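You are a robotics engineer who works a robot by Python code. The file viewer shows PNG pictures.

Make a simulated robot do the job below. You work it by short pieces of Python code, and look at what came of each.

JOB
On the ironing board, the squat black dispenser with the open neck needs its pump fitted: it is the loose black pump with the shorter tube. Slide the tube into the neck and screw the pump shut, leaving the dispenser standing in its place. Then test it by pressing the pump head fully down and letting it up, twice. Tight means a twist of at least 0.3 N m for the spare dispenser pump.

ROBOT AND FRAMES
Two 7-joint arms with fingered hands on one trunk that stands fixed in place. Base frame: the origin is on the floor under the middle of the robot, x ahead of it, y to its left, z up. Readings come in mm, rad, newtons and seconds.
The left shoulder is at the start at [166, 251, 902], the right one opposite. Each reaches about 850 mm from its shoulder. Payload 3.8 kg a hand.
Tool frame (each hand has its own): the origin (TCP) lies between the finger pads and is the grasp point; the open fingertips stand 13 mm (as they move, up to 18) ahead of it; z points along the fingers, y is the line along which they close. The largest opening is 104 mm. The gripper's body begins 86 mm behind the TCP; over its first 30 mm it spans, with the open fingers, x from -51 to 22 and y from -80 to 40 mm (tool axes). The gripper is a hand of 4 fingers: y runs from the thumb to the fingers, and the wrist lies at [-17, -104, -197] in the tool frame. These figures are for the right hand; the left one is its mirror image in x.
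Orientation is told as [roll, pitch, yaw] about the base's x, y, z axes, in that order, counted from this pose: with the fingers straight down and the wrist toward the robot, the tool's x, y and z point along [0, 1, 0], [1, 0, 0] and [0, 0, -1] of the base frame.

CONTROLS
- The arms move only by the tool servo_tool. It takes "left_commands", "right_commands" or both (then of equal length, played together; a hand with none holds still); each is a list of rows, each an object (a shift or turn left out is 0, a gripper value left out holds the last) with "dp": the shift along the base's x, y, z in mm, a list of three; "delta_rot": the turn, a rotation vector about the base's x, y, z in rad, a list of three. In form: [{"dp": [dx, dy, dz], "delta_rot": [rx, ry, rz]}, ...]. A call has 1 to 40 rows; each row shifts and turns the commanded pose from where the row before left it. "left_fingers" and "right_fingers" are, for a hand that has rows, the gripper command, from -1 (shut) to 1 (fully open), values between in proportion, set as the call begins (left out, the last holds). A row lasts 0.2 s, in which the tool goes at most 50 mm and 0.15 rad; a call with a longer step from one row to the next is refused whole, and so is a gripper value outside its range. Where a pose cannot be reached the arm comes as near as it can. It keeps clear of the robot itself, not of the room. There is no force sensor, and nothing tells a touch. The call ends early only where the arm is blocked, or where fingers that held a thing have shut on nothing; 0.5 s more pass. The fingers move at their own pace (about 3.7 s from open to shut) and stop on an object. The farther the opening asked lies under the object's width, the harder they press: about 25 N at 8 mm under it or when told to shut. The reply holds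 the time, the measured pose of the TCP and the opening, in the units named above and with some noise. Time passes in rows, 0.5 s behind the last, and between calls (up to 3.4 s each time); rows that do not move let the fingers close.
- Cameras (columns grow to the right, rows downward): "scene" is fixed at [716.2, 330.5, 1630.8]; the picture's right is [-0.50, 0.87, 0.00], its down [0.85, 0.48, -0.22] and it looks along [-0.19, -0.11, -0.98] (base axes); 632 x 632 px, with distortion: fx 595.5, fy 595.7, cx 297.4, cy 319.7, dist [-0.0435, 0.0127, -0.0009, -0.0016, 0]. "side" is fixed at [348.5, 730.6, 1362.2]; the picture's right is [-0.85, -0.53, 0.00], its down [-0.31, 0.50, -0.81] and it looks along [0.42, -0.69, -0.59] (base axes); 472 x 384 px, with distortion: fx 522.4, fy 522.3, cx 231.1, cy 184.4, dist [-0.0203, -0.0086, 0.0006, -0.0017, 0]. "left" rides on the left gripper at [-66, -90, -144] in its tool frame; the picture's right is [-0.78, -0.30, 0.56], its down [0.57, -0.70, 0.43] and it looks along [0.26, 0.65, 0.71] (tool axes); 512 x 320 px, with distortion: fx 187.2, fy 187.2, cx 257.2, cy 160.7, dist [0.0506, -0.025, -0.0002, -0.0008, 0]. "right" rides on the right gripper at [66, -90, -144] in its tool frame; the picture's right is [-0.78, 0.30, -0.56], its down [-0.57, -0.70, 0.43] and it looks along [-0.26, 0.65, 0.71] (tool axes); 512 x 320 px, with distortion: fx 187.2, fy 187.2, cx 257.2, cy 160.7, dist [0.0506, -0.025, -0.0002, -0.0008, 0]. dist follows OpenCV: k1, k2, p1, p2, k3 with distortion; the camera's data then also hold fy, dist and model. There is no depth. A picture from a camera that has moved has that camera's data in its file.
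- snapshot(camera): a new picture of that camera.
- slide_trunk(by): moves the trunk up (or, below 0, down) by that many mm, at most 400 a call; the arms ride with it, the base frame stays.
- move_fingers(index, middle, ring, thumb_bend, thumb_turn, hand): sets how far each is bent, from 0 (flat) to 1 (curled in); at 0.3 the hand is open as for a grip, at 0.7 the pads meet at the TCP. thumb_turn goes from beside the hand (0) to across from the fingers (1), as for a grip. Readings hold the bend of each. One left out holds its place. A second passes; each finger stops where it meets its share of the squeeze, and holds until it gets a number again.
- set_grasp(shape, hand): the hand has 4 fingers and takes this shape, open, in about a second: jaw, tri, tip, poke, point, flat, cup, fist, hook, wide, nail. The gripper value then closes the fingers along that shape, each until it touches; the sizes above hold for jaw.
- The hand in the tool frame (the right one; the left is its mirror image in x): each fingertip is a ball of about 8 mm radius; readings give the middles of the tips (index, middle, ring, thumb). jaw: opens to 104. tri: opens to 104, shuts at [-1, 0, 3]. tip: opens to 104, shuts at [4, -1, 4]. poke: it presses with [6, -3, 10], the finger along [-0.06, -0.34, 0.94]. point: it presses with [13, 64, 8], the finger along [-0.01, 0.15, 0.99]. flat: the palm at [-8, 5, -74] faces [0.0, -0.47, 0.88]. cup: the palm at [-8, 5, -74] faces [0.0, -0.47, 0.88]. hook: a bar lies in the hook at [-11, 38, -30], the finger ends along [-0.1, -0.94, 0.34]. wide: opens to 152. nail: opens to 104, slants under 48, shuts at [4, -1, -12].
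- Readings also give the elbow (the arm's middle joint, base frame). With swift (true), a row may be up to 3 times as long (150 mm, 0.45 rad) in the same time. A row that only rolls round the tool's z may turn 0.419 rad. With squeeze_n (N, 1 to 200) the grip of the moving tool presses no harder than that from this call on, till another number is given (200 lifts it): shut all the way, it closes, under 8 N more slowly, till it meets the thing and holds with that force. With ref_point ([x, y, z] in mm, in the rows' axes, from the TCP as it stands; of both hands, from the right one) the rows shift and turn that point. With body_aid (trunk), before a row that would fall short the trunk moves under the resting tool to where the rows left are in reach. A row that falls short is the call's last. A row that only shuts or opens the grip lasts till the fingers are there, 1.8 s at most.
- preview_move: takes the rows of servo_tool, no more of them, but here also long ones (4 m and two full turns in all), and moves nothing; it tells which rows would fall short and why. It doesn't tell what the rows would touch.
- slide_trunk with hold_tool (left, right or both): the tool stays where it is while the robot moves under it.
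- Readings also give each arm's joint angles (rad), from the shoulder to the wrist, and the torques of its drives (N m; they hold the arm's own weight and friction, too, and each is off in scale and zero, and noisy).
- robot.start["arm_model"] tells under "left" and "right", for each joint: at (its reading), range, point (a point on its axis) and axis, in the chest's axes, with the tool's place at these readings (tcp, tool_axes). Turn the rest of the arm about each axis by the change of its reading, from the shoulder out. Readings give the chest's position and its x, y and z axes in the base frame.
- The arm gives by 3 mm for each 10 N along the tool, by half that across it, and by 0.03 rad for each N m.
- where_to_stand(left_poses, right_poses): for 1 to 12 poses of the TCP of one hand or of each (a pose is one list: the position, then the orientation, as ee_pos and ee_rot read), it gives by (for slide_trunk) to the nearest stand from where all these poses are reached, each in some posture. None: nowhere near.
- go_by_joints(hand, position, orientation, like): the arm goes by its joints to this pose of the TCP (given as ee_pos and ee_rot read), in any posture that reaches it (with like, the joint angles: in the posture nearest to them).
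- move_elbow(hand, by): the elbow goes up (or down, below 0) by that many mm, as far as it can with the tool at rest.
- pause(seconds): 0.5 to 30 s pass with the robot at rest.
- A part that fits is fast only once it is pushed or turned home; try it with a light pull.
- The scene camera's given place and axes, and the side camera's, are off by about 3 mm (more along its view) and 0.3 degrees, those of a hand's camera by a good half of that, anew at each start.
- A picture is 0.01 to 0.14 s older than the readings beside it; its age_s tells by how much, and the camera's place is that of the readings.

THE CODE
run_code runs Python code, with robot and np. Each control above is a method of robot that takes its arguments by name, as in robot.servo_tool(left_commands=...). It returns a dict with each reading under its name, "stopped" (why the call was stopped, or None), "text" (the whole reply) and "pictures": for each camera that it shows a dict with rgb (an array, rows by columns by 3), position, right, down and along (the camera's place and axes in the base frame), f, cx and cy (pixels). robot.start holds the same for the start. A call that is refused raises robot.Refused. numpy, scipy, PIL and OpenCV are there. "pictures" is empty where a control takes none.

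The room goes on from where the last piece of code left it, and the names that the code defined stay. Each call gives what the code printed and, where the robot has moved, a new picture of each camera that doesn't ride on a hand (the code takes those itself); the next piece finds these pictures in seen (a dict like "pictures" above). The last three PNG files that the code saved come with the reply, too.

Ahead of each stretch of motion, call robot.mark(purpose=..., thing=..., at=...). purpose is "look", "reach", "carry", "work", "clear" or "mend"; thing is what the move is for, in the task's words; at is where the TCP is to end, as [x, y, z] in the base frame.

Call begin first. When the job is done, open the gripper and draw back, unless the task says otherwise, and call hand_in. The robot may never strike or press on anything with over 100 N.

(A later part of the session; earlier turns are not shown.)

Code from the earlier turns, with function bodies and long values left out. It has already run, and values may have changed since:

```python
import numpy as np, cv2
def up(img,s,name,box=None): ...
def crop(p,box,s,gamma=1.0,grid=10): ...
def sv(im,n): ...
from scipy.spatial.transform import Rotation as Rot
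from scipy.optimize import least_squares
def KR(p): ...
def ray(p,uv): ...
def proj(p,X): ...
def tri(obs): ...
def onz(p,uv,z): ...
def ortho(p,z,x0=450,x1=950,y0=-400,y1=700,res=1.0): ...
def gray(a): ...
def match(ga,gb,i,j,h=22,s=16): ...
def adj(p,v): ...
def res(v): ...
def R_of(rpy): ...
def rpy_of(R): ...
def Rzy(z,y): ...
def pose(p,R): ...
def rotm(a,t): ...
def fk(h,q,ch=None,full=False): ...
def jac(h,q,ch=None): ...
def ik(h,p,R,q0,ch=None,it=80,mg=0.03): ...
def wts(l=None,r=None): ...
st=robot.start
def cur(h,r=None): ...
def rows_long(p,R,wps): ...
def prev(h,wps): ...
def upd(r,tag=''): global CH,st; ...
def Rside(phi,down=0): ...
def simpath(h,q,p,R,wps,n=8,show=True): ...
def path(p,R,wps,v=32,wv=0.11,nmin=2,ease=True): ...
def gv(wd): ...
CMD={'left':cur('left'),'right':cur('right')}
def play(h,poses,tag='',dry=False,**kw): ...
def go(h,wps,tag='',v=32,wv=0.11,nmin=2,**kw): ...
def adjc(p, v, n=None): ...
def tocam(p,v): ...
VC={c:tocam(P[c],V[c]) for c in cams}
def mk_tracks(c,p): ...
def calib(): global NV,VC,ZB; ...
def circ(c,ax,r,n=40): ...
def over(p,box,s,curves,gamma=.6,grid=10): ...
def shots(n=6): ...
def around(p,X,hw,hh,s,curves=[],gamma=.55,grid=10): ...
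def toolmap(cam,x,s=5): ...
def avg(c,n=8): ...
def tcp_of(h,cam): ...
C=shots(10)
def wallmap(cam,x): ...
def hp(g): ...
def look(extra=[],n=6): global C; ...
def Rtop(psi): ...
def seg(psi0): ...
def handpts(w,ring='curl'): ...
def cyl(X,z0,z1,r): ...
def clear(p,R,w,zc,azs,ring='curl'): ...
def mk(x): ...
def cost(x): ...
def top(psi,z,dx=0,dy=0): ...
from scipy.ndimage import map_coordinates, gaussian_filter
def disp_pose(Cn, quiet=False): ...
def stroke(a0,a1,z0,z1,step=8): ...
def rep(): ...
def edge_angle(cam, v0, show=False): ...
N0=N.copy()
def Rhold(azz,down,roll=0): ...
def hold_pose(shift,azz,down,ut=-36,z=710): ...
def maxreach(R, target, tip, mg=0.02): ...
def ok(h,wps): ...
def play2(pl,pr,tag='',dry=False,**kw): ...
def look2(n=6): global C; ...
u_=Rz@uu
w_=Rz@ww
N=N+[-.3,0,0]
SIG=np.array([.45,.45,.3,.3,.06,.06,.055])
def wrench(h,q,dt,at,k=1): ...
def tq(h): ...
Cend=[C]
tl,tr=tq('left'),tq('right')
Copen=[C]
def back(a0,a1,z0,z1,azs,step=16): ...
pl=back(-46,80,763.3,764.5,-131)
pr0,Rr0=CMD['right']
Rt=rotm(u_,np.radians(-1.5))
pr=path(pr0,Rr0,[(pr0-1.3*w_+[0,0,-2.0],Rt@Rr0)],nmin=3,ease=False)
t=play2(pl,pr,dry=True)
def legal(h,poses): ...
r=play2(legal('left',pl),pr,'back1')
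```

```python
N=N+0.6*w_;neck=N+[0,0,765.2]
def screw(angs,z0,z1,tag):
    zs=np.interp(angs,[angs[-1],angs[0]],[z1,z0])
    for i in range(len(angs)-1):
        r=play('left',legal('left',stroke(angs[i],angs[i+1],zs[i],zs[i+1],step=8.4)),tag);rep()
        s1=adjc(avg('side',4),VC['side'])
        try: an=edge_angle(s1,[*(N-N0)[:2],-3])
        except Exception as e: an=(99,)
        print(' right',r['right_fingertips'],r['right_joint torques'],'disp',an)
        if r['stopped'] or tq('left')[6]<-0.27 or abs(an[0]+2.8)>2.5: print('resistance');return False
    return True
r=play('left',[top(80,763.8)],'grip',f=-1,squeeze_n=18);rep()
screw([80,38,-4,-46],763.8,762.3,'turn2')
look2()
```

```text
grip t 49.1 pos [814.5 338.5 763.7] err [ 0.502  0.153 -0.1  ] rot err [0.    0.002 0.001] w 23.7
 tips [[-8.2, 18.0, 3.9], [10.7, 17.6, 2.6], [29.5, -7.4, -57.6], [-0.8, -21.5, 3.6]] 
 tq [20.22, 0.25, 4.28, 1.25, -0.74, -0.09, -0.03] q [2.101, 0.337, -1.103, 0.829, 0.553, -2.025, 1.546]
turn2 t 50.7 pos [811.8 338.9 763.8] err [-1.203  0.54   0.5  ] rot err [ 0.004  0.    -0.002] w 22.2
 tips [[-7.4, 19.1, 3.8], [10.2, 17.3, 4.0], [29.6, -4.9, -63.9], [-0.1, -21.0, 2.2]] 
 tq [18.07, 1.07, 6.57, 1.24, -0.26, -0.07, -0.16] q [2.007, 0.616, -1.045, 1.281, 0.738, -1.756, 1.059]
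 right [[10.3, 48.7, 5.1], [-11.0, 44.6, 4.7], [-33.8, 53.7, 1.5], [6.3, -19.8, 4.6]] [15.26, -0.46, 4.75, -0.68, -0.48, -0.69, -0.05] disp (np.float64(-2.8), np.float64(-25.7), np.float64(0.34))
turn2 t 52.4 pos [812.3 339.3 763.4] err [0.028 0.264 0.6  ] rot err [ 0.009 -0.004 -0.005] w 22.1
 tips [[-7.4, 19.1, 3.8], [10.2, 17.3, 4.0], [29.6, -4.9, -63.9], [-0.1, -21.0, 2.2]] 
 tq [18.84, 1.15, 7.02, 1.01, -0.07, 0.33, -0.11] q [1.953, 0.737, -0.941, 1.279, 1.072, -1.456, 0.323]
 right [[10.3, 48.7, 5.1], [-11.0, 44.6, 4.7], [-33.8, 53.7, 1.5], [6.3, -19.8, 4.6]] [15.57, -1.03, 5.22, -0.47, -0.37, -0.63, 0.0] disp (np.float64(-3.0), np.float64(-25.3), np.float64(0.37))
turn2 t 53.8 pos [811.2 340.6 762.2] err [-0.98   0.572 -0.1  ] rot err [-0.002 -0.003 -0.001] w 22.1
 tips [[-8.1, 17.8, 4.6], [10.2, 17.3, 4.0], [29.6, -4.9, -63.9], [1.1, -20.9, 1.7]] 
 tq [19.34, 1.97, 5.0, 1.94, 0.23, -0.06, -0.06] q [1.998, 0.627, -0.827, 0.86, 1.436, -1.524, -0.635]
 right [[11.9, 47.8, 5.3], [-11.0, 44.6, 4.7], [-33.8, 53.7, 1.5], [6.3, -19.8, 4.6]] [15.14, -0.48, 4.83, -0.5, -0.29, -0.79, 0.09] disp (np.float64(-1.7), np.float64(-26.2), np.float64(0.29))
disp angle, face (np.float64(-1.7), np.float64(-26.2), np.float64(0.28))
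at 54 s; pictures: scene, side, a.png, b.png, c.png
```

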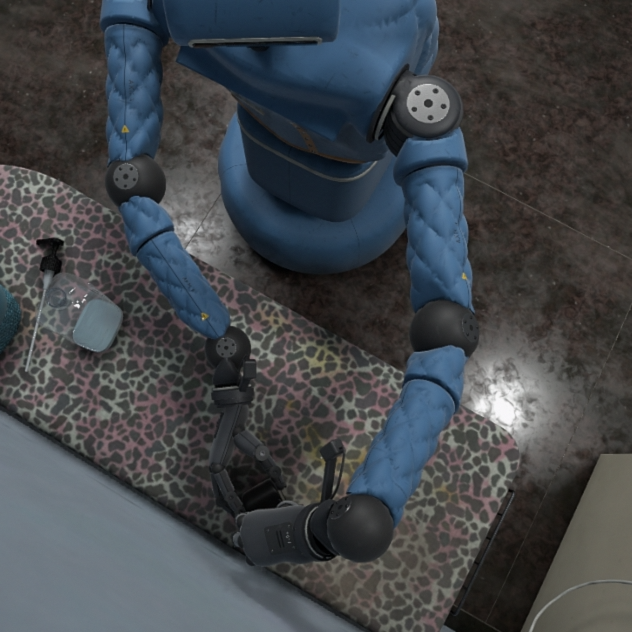

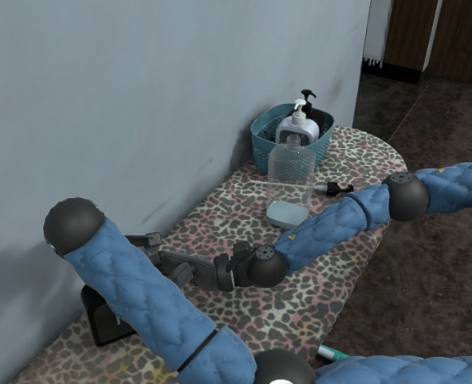

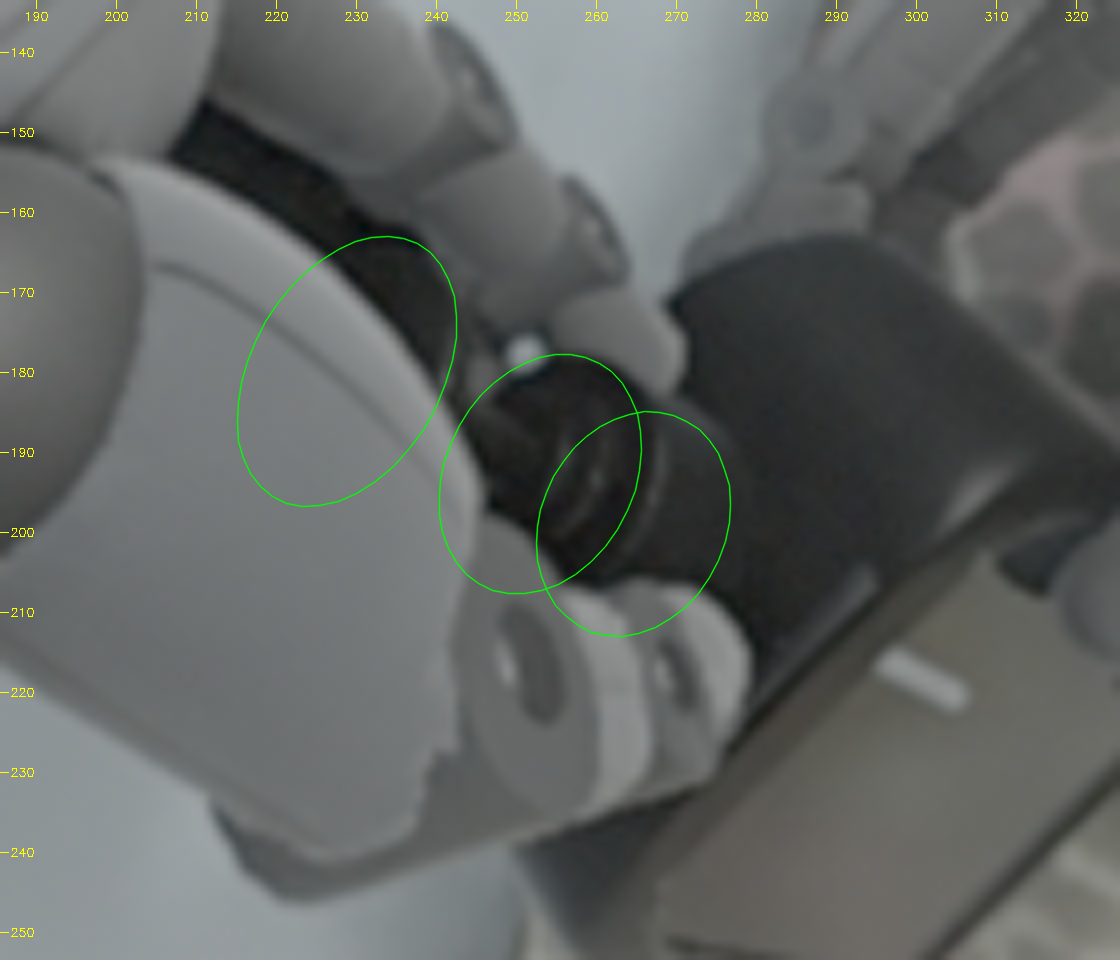

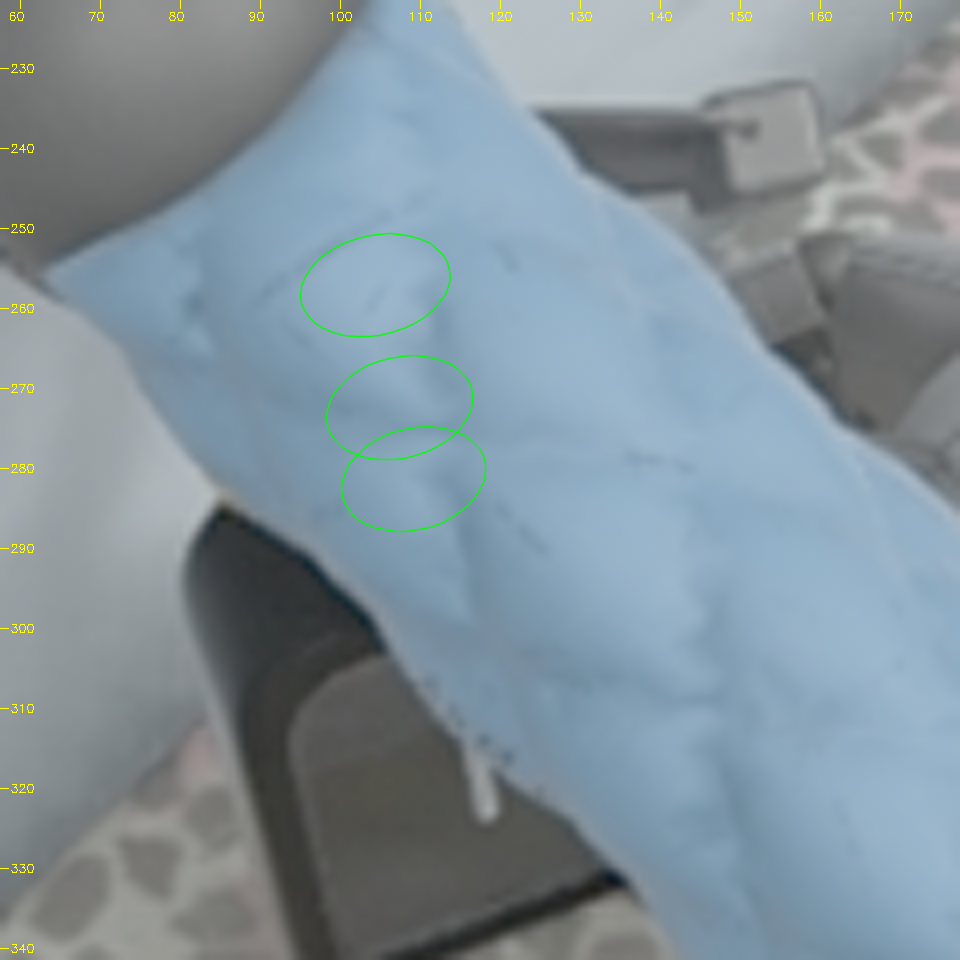

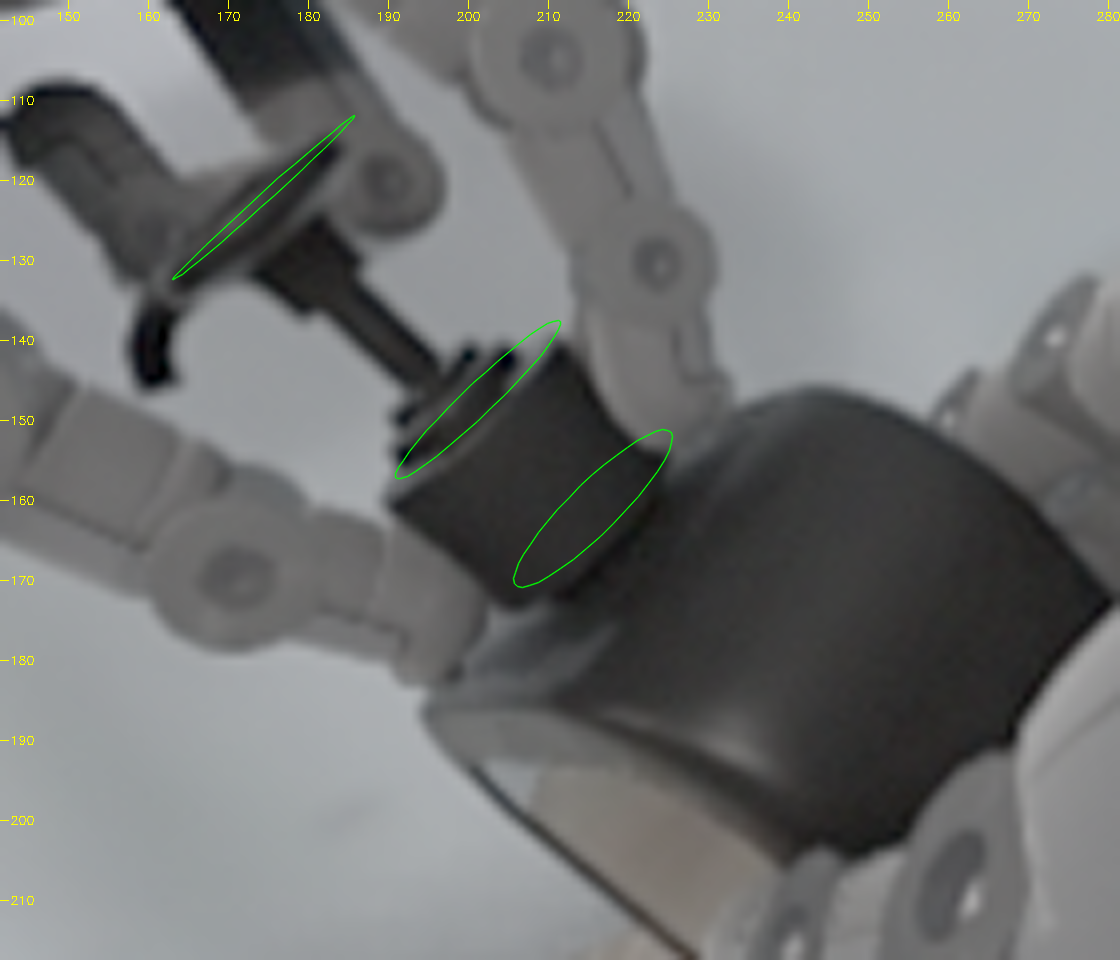

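```python
def spout_pts(azs,zc,n=None):
    e=np.array([np.cos(np.radians(azs)),np.sin(np.radians(azs)),0]);n=N if n is None else n
    return np.array([n+e*a_+[0,0,zc+b_] for a_,b_ in[(14,41),(18,40),(22,38.5),(24.5,36),(25.5,33.5)]])
print([(a_,proj(C['right'],spout_pts(a_,759,N-w_)[-1]).round(1)) for a_ in (90,100,110,120,130)])
def handpts(w,ring='curl'):
    k=w-26;ch=[]
    for xs in [(-11,-12,-11,-9.5),(12,12,11.5,11)]:
        ch.append(([(xs[0],31,-80),(xs[1],48+.235*k,-32-.12*k),(xs[2],35+.4*k,-3-.1*k),(xs[3],21+.5*k,4)],[11,9.5,8.5,8]))
    o=float(w>35)
    ch.append(([(37,31,-80),(33,20+4*o,-33+2*o),(31,-7+5*o,-45+7*o),(30,-5-2*o,-63+10*o)],[12,9.5,8.5,8]))
    ch.append(([(0,-31,-85),(0,-36-.2*k,-50),(0,-29-.39*k,-18),(0,-21-.5*k,3)],[14,12,9.5,8]))
    for x in(-10,12,36): ch.append(([(x,31,-82),(x,-50,-112)],[11,18]))
    pts=[];rs=[]
    for c,r in ch:
        c=np.array(c,float)
        for i in range(len(c)-1):
            for s in np.linspace(0,1,7): pts.append(c[i]*(1-s)+c[i+1]*s);rs.append(r[i]*(1-s)+r[i+1]*s)
    return np.array(pts),np.array(rs)
def back(a0,a1,z0,z1,azs,step=8.4):
    n=int(np.ceil(abs(a1-a0)/step))+1;w=np.ones(n);w[[0,-1]]=.5;s=np.cumsum(w)/w.sum();out=[]
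    for k in s:
        psi=a0+(a1-a0)*k;al=(azs-psi)%360;env=np.sin(np.pi/2*min(1,k*4,(1-k)*4))
        bt=np.exp(-((al-180)/35)**2)*env;br=np.exp(-((al-75)/55)**2)*env
        out.append(top(psi,z0+(z1-z0)*k+6*br,dx=10*br,dy=-2.5*bt+4*br*np.clip((90-al)/40,0,1)))
    return out
pl=back(-46,78,762.3,762.3,103)
for p_,R_ in pl: print(round(np.degrees(rpy_of(R_)[2])),clear(p_,R_,50,759,103))
for a_ in (76,80,84): print('closed',a_,clear(*top(a_,762.3),23,759,103),clear(*top(a_,762.3),40,759,103))
print(play('left',pl,dry=True))
```

```text
[(90, array([168.6, 145.4])), (100, array([166.5, 147.4])), (110, array([164.8, 149.1])), (120, array([163.7, 150.3])), (130, array([163.1, 151. ]))]
-42 [11.1  8.4 12.1  6.4 27.9]
-34 [10.6  9.7 10.6  7.9 26.4]
-25 [10.3 11.4  9.2  8.6 23.5]
-17 [10.1 13.   7.8  8.7 22.2]
-9 [10.  14.4  6.7  9.1 22.5]
-1 [ 9.9 15.6  6.3  9.9 24.4]
8 [ 9.8 16.8  6.7 10.5 24.5]
16 [10.1 16.7  7.3 11.  25.4]
24 [10.9 16.   7.7 11.3 27. ]
33 [11.6 15.2  8.4 11.3 29.6]
41 [10.8 14.4  8.9 11.  33.2]
49 [10.1 13.7  9.4 10.5 37.5]
57 [10.1 13.9  9.3  9.2 42.1]
66 [10.9 11.5  8.7  7.5 46.5]
74 [11.5  9.   9.   5.9 51.1]
78 [11.4  8.   9.6  5.3 53.7]
closed 76 [-1.3  7.7  9.   5.3 53.5] [ 6.7  8.   8.8  5.3 52.5]
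closed 80 [-1.3  7.7  8.4  5.3 56.5] [ 6.7  8.  10.5  5.3 55.8]
closed 84 [-1.3  7.7  7.9  5.3 59.5] [ 6.7  8.  11.8  5.3 59.1]
every row is in reach
left fingertips at the last pose, as now bent (base frame): [[825.0, 354.0, 759.0], [806.0, 357.0, 759.0], [783.0, 339.0, 827.0], [808.0, 318.0, 761.0]]
at 54 s; pictures: scene, side
```

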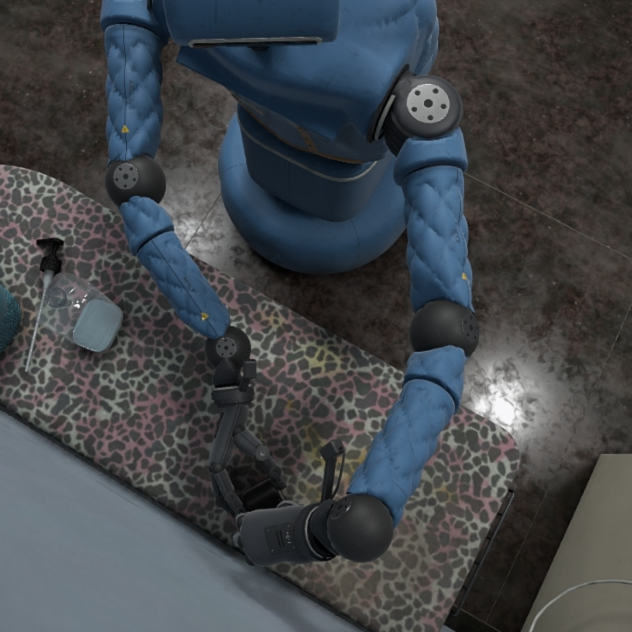

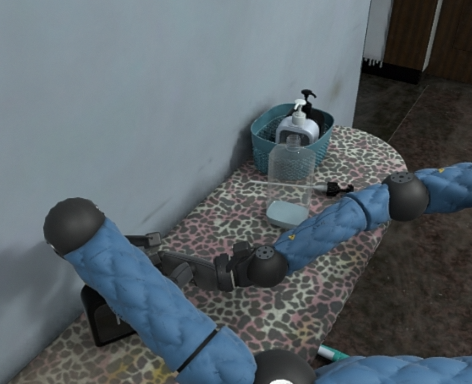

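```python
def spout_pts(azs,zc,n=None):
    e=np.array([np.cos(np.radians(azs)),np.sin(np.radians(azs)),0]);n=N if n is None else n
    return np.array([n+e*a_+[0,0,zc+b_] for a_,b_ in[(14,43),(18,43),(22,42.5),(25.5,41),(27,38)]])
def clear(p,R,w,zc,azs,ring='curl'):
    h,rs=handpts(w,ring);X=p+h@R.T;sp=spout_pts(azs,zc)
    U=np.array([[.5,.866,0],[.866,-.5,0],[0,0,1]]);B=np.abs((X-N-[0,0,692.5])@U.T)-[46,24,52.5]
    return np.round([(cyl(X,zc-10,zc+10,14)-rs).min(),(cyl(X,zc+38,zc+46,14)-rs).min(),(np.linalg.norm(X[:,None]-sp,axis=2).min(1)-2.2-rs).min(),(np.linalg.norm(np.maximum(B,0),axis=1)-rs).min(),(900-X[:,0]-rs).min()],1)
cl=np.array([clear(p_,R_,50,759,105) for p_,R_ in pl]);print(cl.min(0),clear(*top(78,762.3),23,759,105))
if cl.min()>3:
    Cend.append(C);tl,tr=tq('left'),tq('right')
    r=play('left',[CMD['left']],'open',f=gv(50))
    print('L',*wrench('left',st['left_joint angles'],tl-tq('left'),N+[0,0,759]))
    Copen.append(shots(6))
    r=play('left',legal('left',pl),'back2');rep()
    look2()
    sv(np.hstack([around(c_['right'],neck+[0,0,15],40,40,8,[spout_pts(105,759)],.5) for c_ in (Copen[-1],C)]),'c.png')
```

```text
[ 9.8  8.   4.   5.3 22.2] [-1.3  8.1  8.   5.3 55. ]
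open t 55.5 pos [810.7 341.1 762.6] err [-1.48   1.072  0.3  ] rot err [-0.001 -0.003  0.003] w 50.8
L [-1.841  0.923  0.84   0.19   0.114  0.009] [1.298 0.66  0.741 0.138 0.275 0.15 ]
back2 t 59.0 pos [813.9 338.6 764.2] err [-0.053  0.269  1.9  ] rot err [-0.006  0.003 -0.002] w 50.3
 tips [[-9.3, 33.7, 4.7], [11.2, 32.5, 3.8], [30.6, -7.2, -53.8], [0.5, -34.2, 2.8]] 
 tq [19.36, 0.83, 4.47, 1.36, -0.76, -0.07, 0.01] q [2.1, 0.36, -1.114, 0.869, 0.579, -2.016, 1.532]
disp angle, face (np.float64(-2.0), np.float64(-25.2), np.float64(0.33))
at 59 s; pictures: scene, side, a.png, b.png, c.png
```

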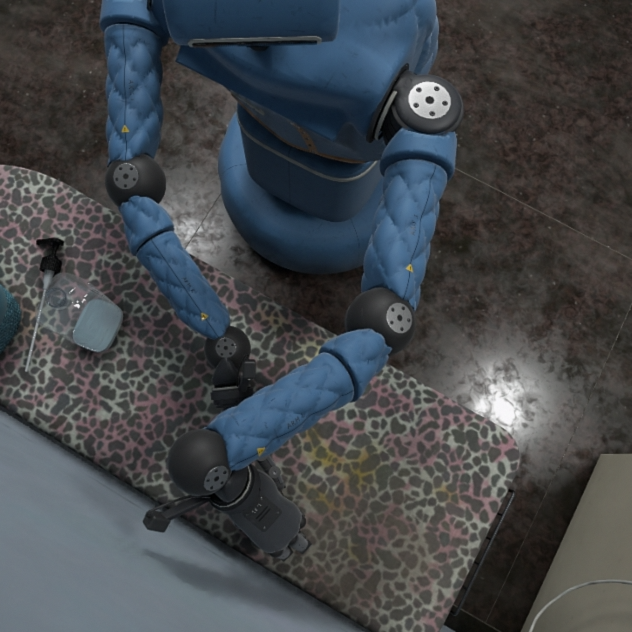

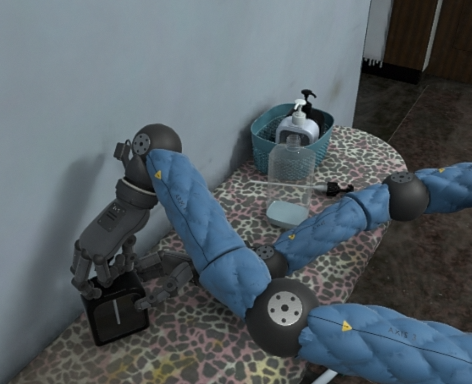

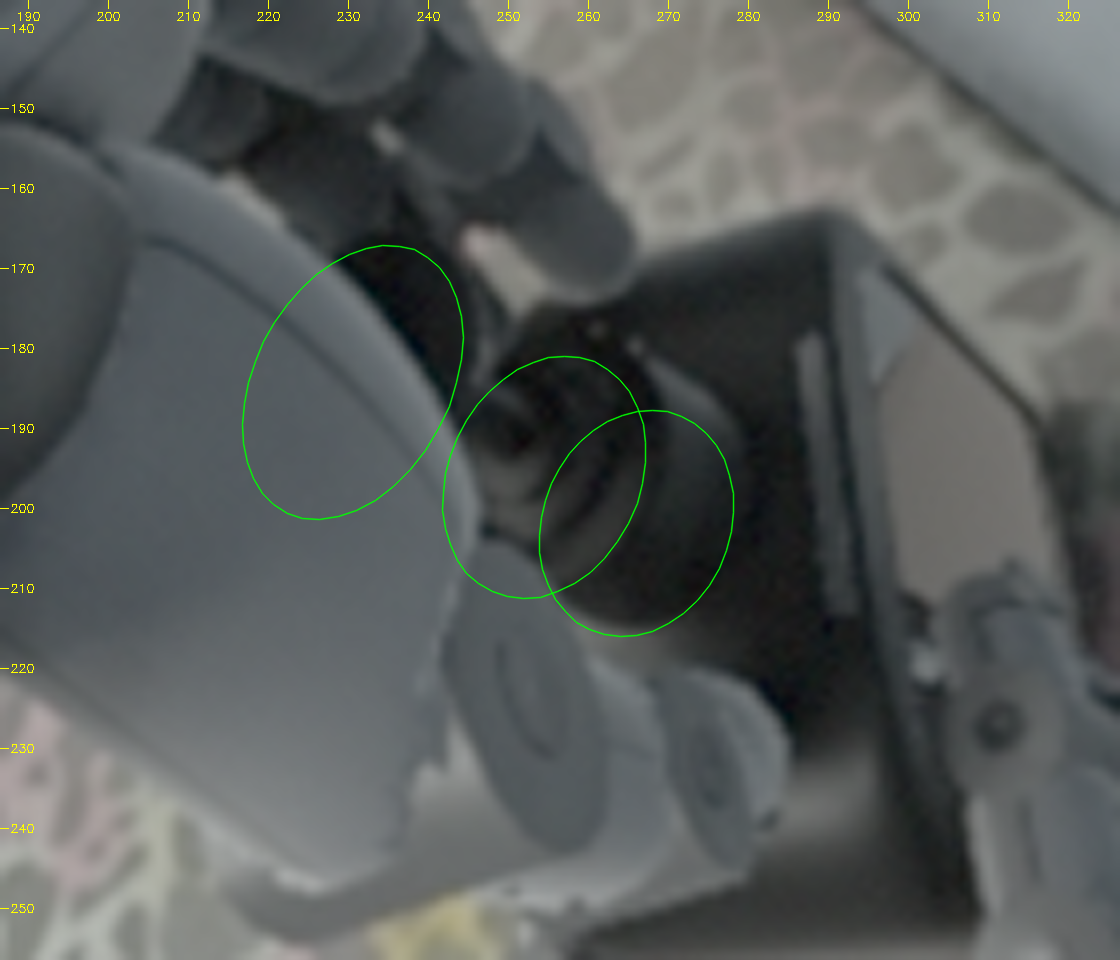

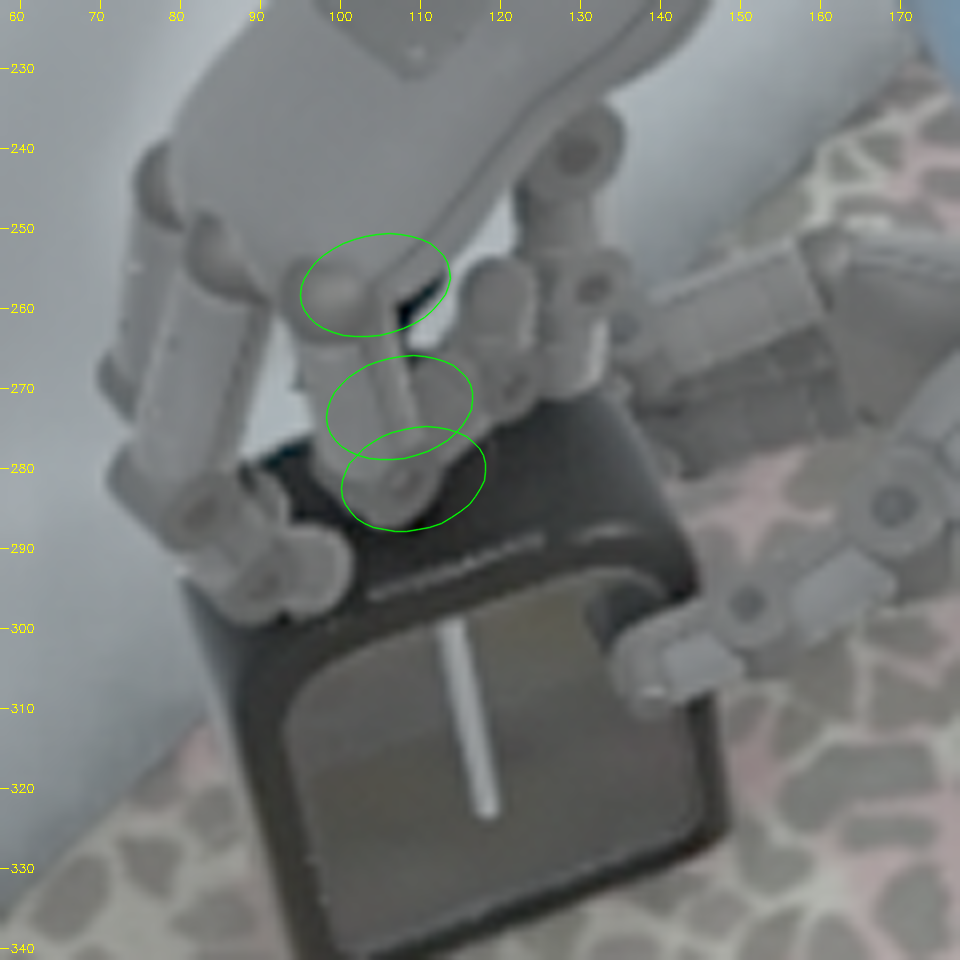

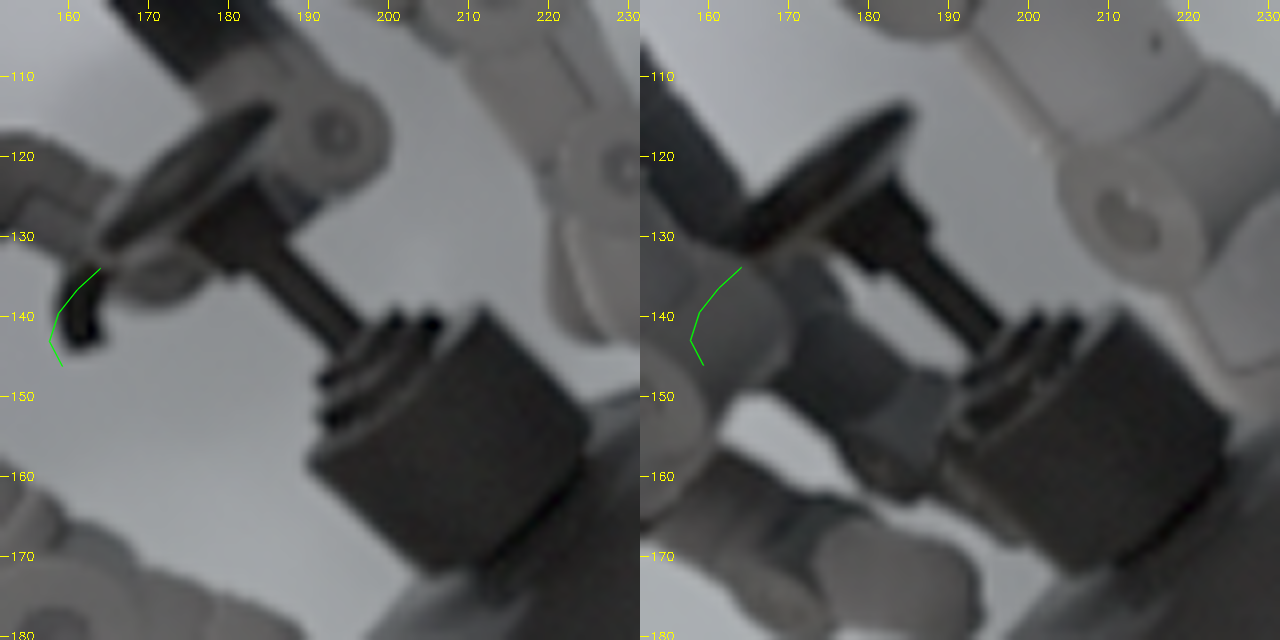

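```python
def shift(a_,b_,box,cap=200):
    f=lambda c:gaussian_filter(np.minimum(c['f32'].mean(2),cap),.8);A,B=f(a_),f(b_)
    Y,X=np.mgrid[box[1]:box[3],box[0]:box[2]];t=A[Y,X];t=(t-t.mean())/t.std()
    def g(v):
        s=map_coordinates(B,[Y+v[1],X+v[0]],order=3);return ((s-s.mean())/s.std()-t).ravel()
    so=least_squares(g,[0.01,0.01],diff_step=None);return so.x
def cmp(a_,b_):
    a_,b_=a_['right'],b_['right']
    d={k:shift(a_,b_,bx) for k,bx in dict(boss=(188,136,214,162),left=(190,178,205,195),top=(232,140,256,153)).items()}
    ax_=np.array([.69,.72]);print(d,'down px',(d['boss']-(d['left']+d['top'])/2)@ax_)
cmp(Copen[0],Copen[1])
sv(np.hstack([crop(c_['right'],(175,125,255,205),8,.5) for c_ in Copen]),'c.png')
```

```text
{'boss': array([0.305, 0.35 ]), 'left': array([-1.154, -1.054]), 'top': array([-0.029, -0.769])} down px 1.5265210354219505
at 59 s; pictures: c.png
```

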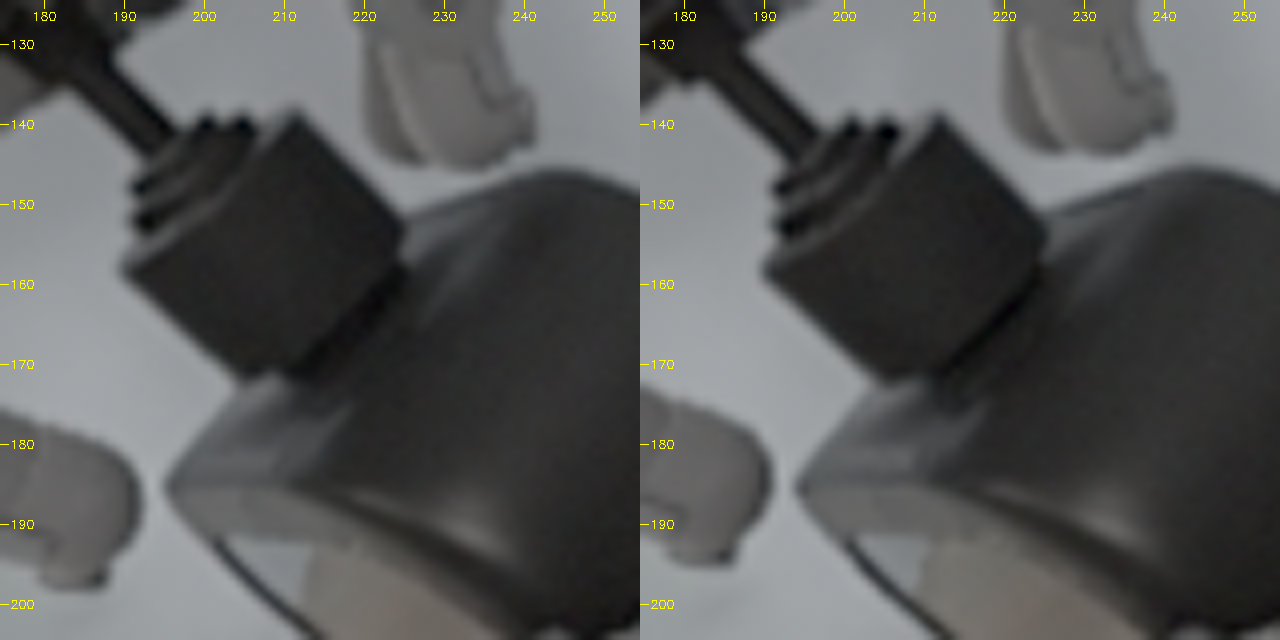

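```python
N=N+0.6*w_;neck=N+[0,0,765.2]
r=play('left',[top(78,762.8)],'grip',f=-1,squeeze_n=18);rep()
free=screw([78,36,-5,-46],762.8,761.3,'turn3')
look2()
```

```text
grip t 61.1 pos [814.  337.4 763.1] err [-0.453 -0.599  0.3  ] rot err [-0.002  0.005 -0.006] w 23.1
 tips [[-9.2, 18.4, 4.1], [11.7, 19.0, 3.5], [29.5, -7.8, -60.4], [0.2, -20.4, 2.7]] 
 tq [19.79, -0.39, 4.23, 0.74, -0.52, -0.12, -0.11] q [2.1, 0.356, -1.114, 0.867, 0.578, -2.014, 1.531]
turn3 t 63.2 pos [812.7 338.8 762.5] err [-0.758  0.753  0.208] rot err [ 0.008  0.004 -0.   ] w 22.4
 tips [[-7.8, 18.9, 4.4], [11.7, 19.0, 3.5], [30.2, -3.7, -64.3], [0.2, -20.4, 2.7]] 
 tq [18.38, 1.32, 6.1, 0.35, -0.81, 0.07, -0.03] q [2.016, 0.621, -1.063, 1.278, 0.759, -1.735, 1.037]
 right [[10.8, 49.3, 5.3], [-11.0, 44.6, 4.7], [-33.8, 53.7, 1.5], [6.1, -18.7, 5.2]] [15.14, -2.21, 4.53, 0.07, -0.47, -0.48, -0.07] disp (np.float64(-2.0), np.float64(-26.1), np.float64(0.37))
turn3 t 64.7 pos [812.  338.  761.4] err [-0.761 -0.726 -0.396] rot err [0.007 0.    0.001] w 22.4
 tips [[-7.8, 18.9, 4.4], [11.7, 19.0, 3.5], [30.2, -3.7, -64.3], [0.2, -20.4, 2.7]] 
 tq [18.14, 2.08, 6.72, 0.27, -0.53, 0.53, -0.17] q [1.95, 0.733, -0.934, 1.271, 1.077, -1.457, 0.307]
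 right [[10.8, 49.3, 5.3], [-11.0, 44.6, 4.7], [-33.8, 53.7, 1.5], [6.1, -18.7, 5.2]] [15.02, -1.62, 5.01, -0.23, -0.54, -0.41, 0.02] disp (np.float64(-2.0), np.float64(-26.1), np.float64(0.35))
turn3 t 66.2 pos [812.3 340.7 761.9] err [-0.38   1.004  0.6  ] rot err [ 0.001 -0.001  0.004] w 22.4
 tips [[-9.6, 18.5, 4.7], [11.7, 19.0, 3.5], [30.2, -3.7, -64.3], [0.6, -19.7, 1.9]] 
 tq [18.38, 1.75, 4.57, 1.66, 0.02, 0.26, -0.13] q [2.007, 0.627, -0.85, 0.852, 1.447, -1.517, -0.635]
 right [[10.3, 48.5, 5.3], [-11.0, 44.6, 4.7], [-33.8, 53.7, 1.5], [6.1, -18.7, 5.2]] [15.18, -1.33, 4.63, 0.51, -0.55, -0.59, 0.01] disp (np.float64(-2.0), np.float64(-26.1), np.float64(0.34))
disp angle, face (np.float64(-2.0), np.float64(-26.1), np.float64(0.35))
at 66 s; pictures: scene, side, a.png, b.png, c.png
```

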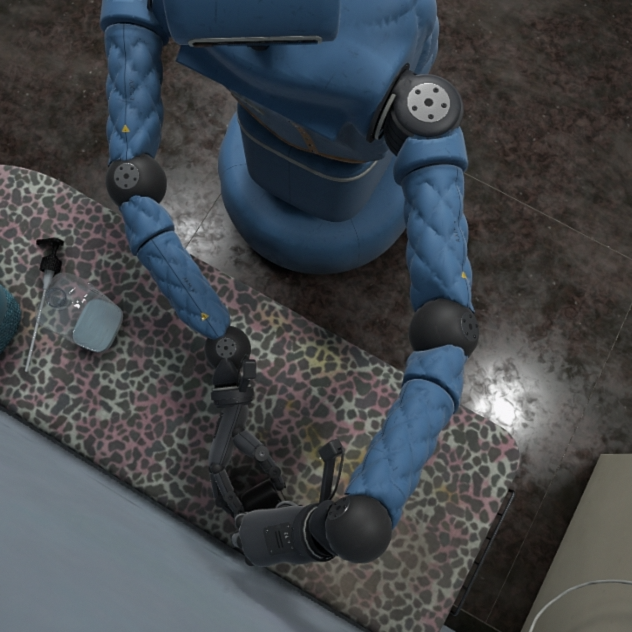

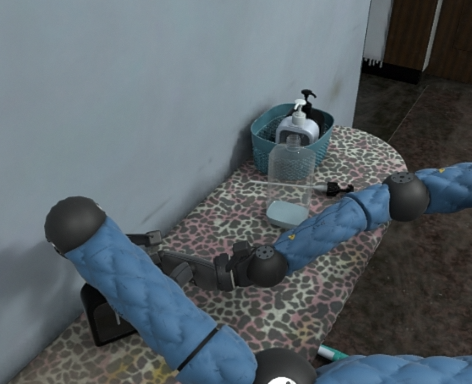

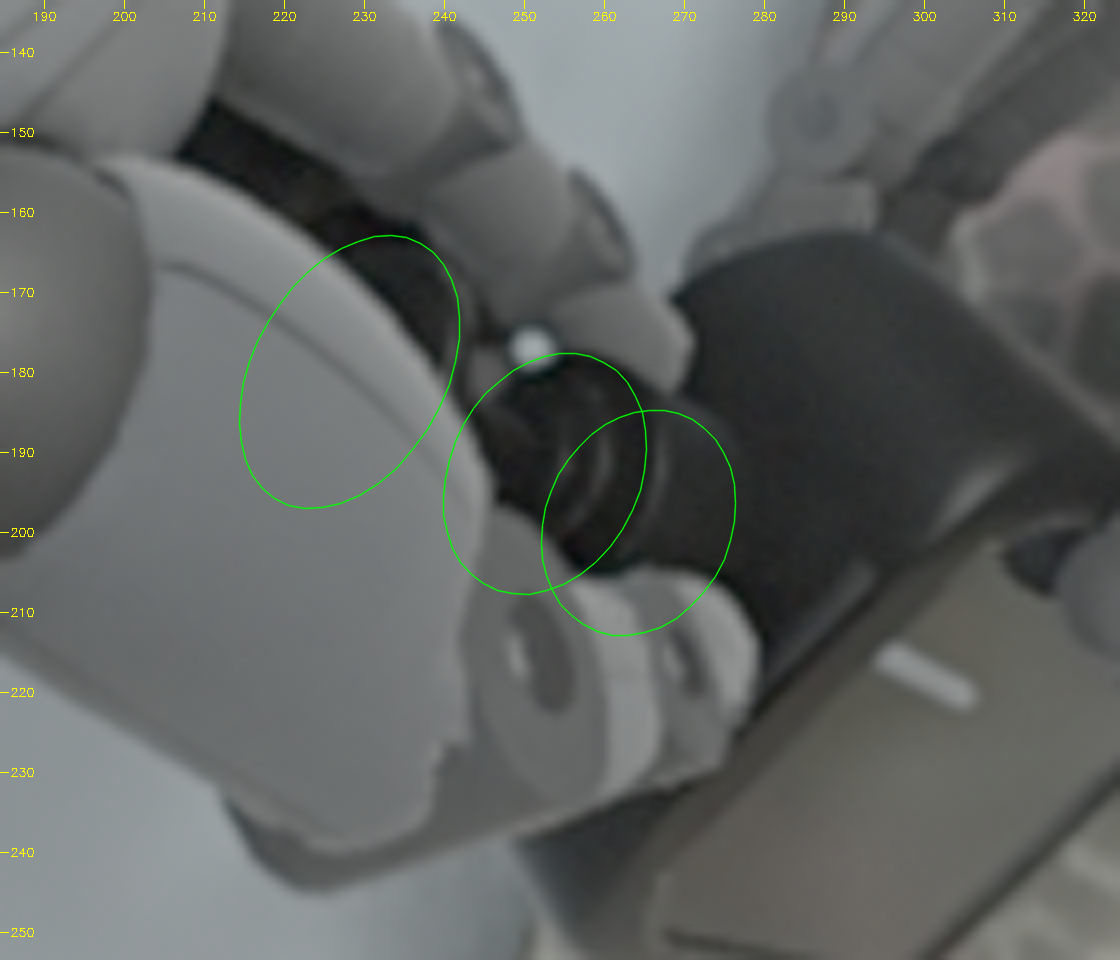

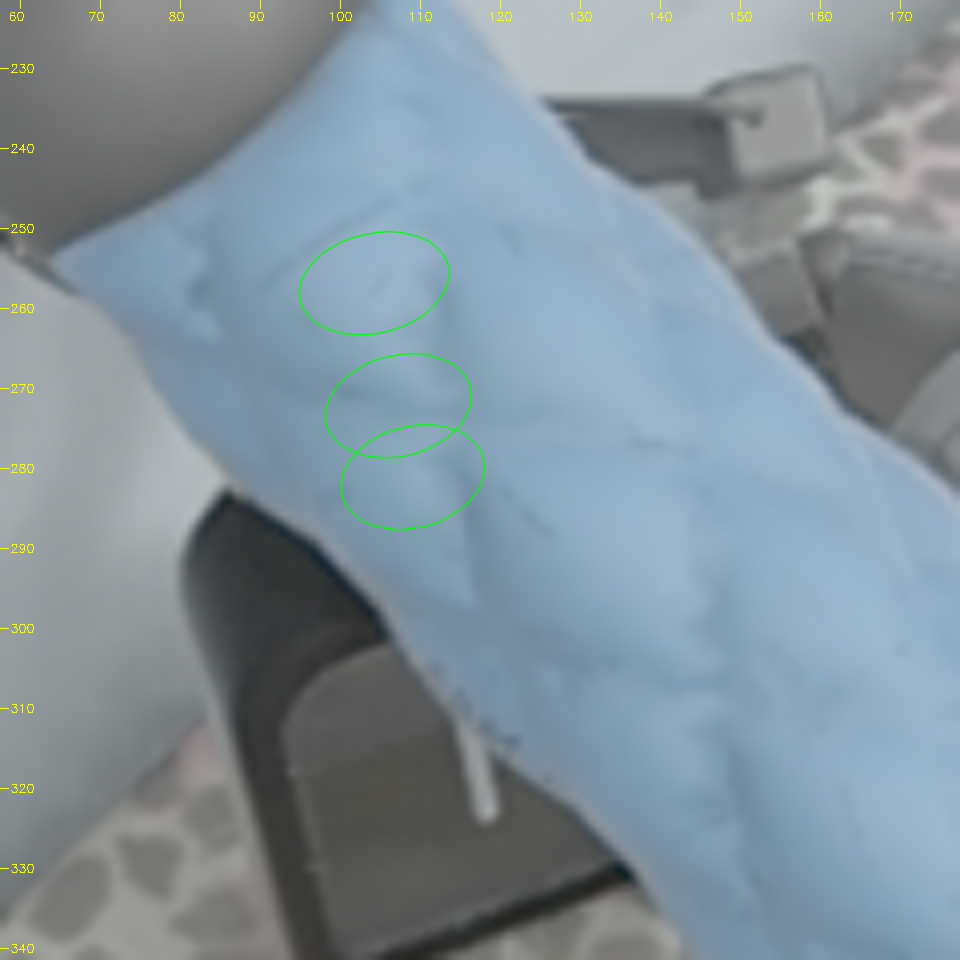

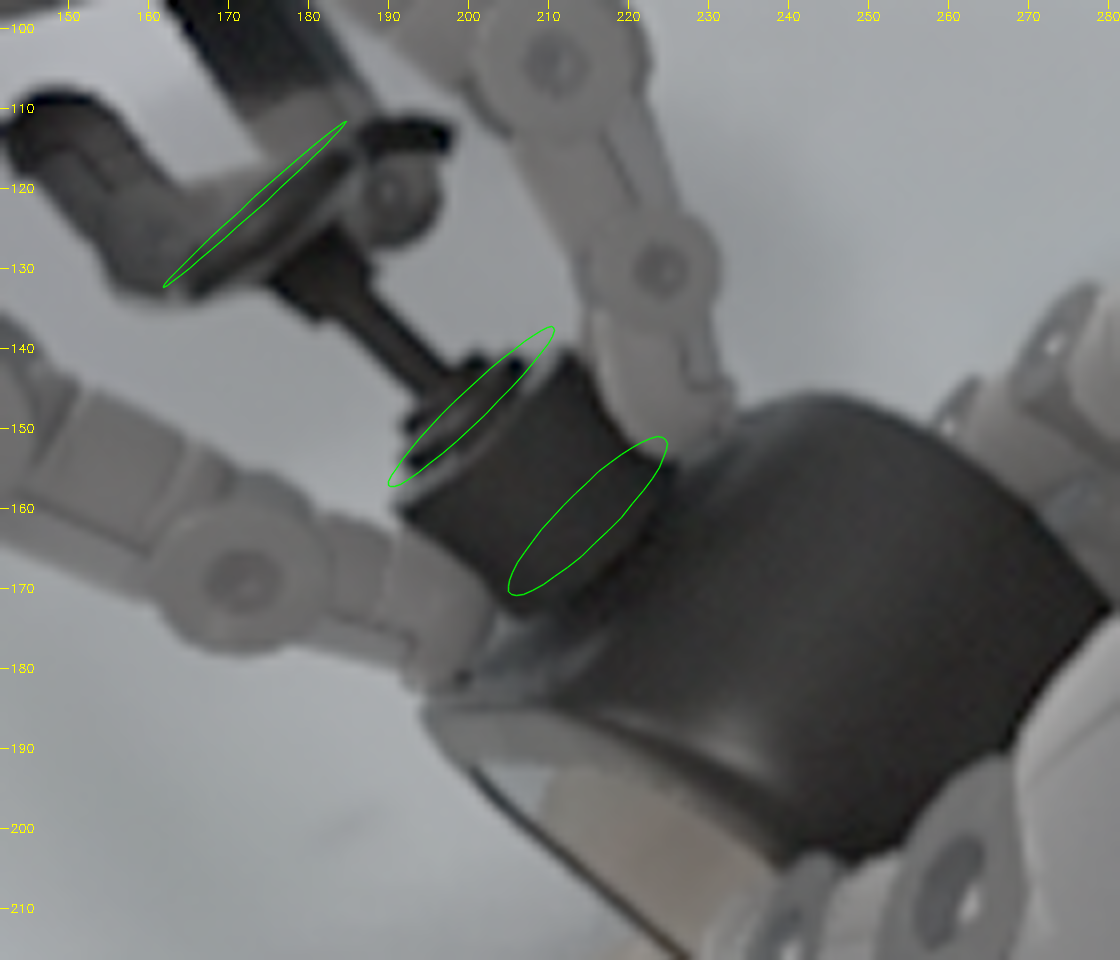

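```python
pl=stroke(-46,78,761.3,762,step=16)
cl=np.array([clear(p_,R_,46,758,-19) for p_,R_ in pl]);print(cl.min(0))
assert cl.min()>3
Cend.append(C);tl,tr=tq('left'),tq('right')
r=play('left',[CMD['left']],'open',f=gv(46))
print('L',*wrench('left',st['left_joint angles'],tl-tq('left'),N+[0,0,759]))
Copen.append(shots(6));cmp(Copen[1],Copen[2])
r=play('left',legal('left',pl),'back3');rep()
r=play('left',[top(78,762)],'grip',f=-1,squeeze_n=18);rep()
Cg=shots(6)
free=screw([78,47,16,-15,-46],762,760.7,'turn4')
look2()
sv(np.hstack([crop(c_['left'],(220,145,290,225),9,.5) for c_ in (Cg,C)]),'a.png')
```

```text
[ 9.5  8.  11.4  4.5 23.7]
open t 67.6 pos [812.4 341.  761.5] err [-0.28   1.304  0.2  ] rot err [ 0.002 -0.001  0.006] w 45.0
L [-0.118  1.209 -1.183  0.106  0.001 -0.006] [1.303 0.658 0.74  0.137 0.276 0.15 ]
{'boss': array([0.982, 0.905]), 'left': array([ 2.663, -1.555]), 'top': array([-0.138,  0.558])} down px 0.8171422008435044
back3 t 70.1 pos [813.3 337.4 761.3] err [-1.153 -0.599 -0.7  ] rot err [0.001 0.005 0.005] w 45.3
 tips [[-10.0, 31.0, 3.8], [11.1, 30.8, 3.5], [29.8, -7.1, -53.6], [-0.1, -30.6, 2.8]] 
 tq [20.63, 0.05, 4.4, 0.88, -0.63, -0.14, -0.1] q [2.093, 0.353, -1.1, 0.866, 0.559, -2.021, 1.531]
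grip t 71.8 pos [813.6 337.7 761.8] err [-0.853 -0.299 -0.2  ] rot err [0.002 0.003 0.002] w 21.8
 tips [[-8.0, 17.8, 4.9], [11.2, 16.3, 3.6], [30.0, -7.1, -59.9], [-0.2, -21.2, 3.4]] 
 tq [20.16, -0.35, 4.41, 1.29, -0.28, -0.2, -0.13] q [2.094, 0.353, -1.101, 0.864, 0.559, -2.019, 1.529]
turn4 t 73.3 pos [814.  337.4 762.9] err [ 0.289 -0.564  1.225] rot err [ 0.007 -0.003  0.004] w 21.7
 tips [[-8.0, 17.8, 4.9], [11.2, 16.3, 3.6], [29.2, -5.2, -63.8], [0.3, -20.5, 2.0]] 
 tq [17.23, -0.56, 5.6, 1.03, 0.08, 0.16, -0.12] q [2.035, 0.564, -1.086, 1.22, 0.698, -1.824, 1.194]
 right [[11.1, 49.5, 5.2], [-11.0, 44.6, 4.7], [-33.8, 53.7, 1.5], [7.0, -19.6, 4.1]] [14.94, -3.3, 4.87, 1.32, -0.6, 0.01, -0.08] disp (np.float64(-2.8), np.float64(-25.2), np.float64(0.36))
turn4 t 74.8 pos [813.4 337.4 762.2] err [ 0.343 -0.915  0.85 ] rot err [ 0.002  0.003 -0.   ] w 20.8
 tips [[-8.1, 17.5, 5.2], [11.2, 16.3, 3.6], [29.2, -5.2, -63.8], [-0.5, -22.4, 3.6]] 
 tq [18.12, 1.55, 6.48, 0.77, -0.22, 0.05, -0.08] q [1.988, 0.705, -1.023, 1.321, 0.909, -1.566, 0.719]
 right [[11.1, 49.5, 5.2], [-11.0, 44.6, 4.7], [-33.8, 53.7, 1.5], [6.0, -19.9, 4.9]] [15.43, -2.23, 4.88, -0.26, -0.47, -0.49, -0.02] disp (np.float64(-2.3), np.float64(-26.6), np.float64(0.33))
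turn4 t 76.3 pos [812.4 337.2 760.9] err [-0.277 -1.753 -0.125] rot err [ 0.003  0.    -0.001] w 21.4
 tips [[-7.9, 17.3, 4.2], [11.2, 16.3, 3.6], [29.2, -5.2, -63.8], [0.4, -22.6, 1.4]] 
 tq [17.02, 1.14, 5.89, 0.71, -0.06, 0.29, -0.13] q [1.953, 0.731, -0.925, 1.203, 1.19, -1.417, 0.086]
 right [[11.6, 48.4, 5.3], [-11.0, 44.6, 4.7], [-33.8, 53.7, 1.5], [6.0, -19.9, 4.9]] [15.24, -2.28, 5.19, 0.37, -0.63, -0.28, 0.07] disp (np.float64(-1.8), np.float64(-25.8), np.float64(0.37))
turn4 t 78.3 pos [813.4 339.2 762.5] err [ 0.72  -0.496  1.8  ] rot err [-0.002 -0.001  0.002] w 20.9
 tips [[-7.7, 17.7, 5.3], [10.8, 18.5, 4.0], [29.2, -5.2, -63.8], [0.4, -22.6, 1.4]] 
 tq [20.24, 2.34, 5.8, 2.48, 0.41, 0.38, -0.08] q [2.007, 0.62, -0.843, 0.841, 1.442, -1.518, -0.641]
 right [[11.6, 48.4, 5.3], [-11.0, 44.6, 4.7], [-33.8, 53.7, 1.5], [6.9, -20.7, 4.7]] [15.0, -1.62, 4.58, -0.07, -0.5, -0.48, -0.07] disp (np.float64(-1.5), np.float64(-26.3), np.float64(0.31))
disp angle, face (np.float64(-1.5), np.float64(-26.3), np.float64(0.31))
at 78 s; pictures: scene, side, b.png, c.png, a.png
```

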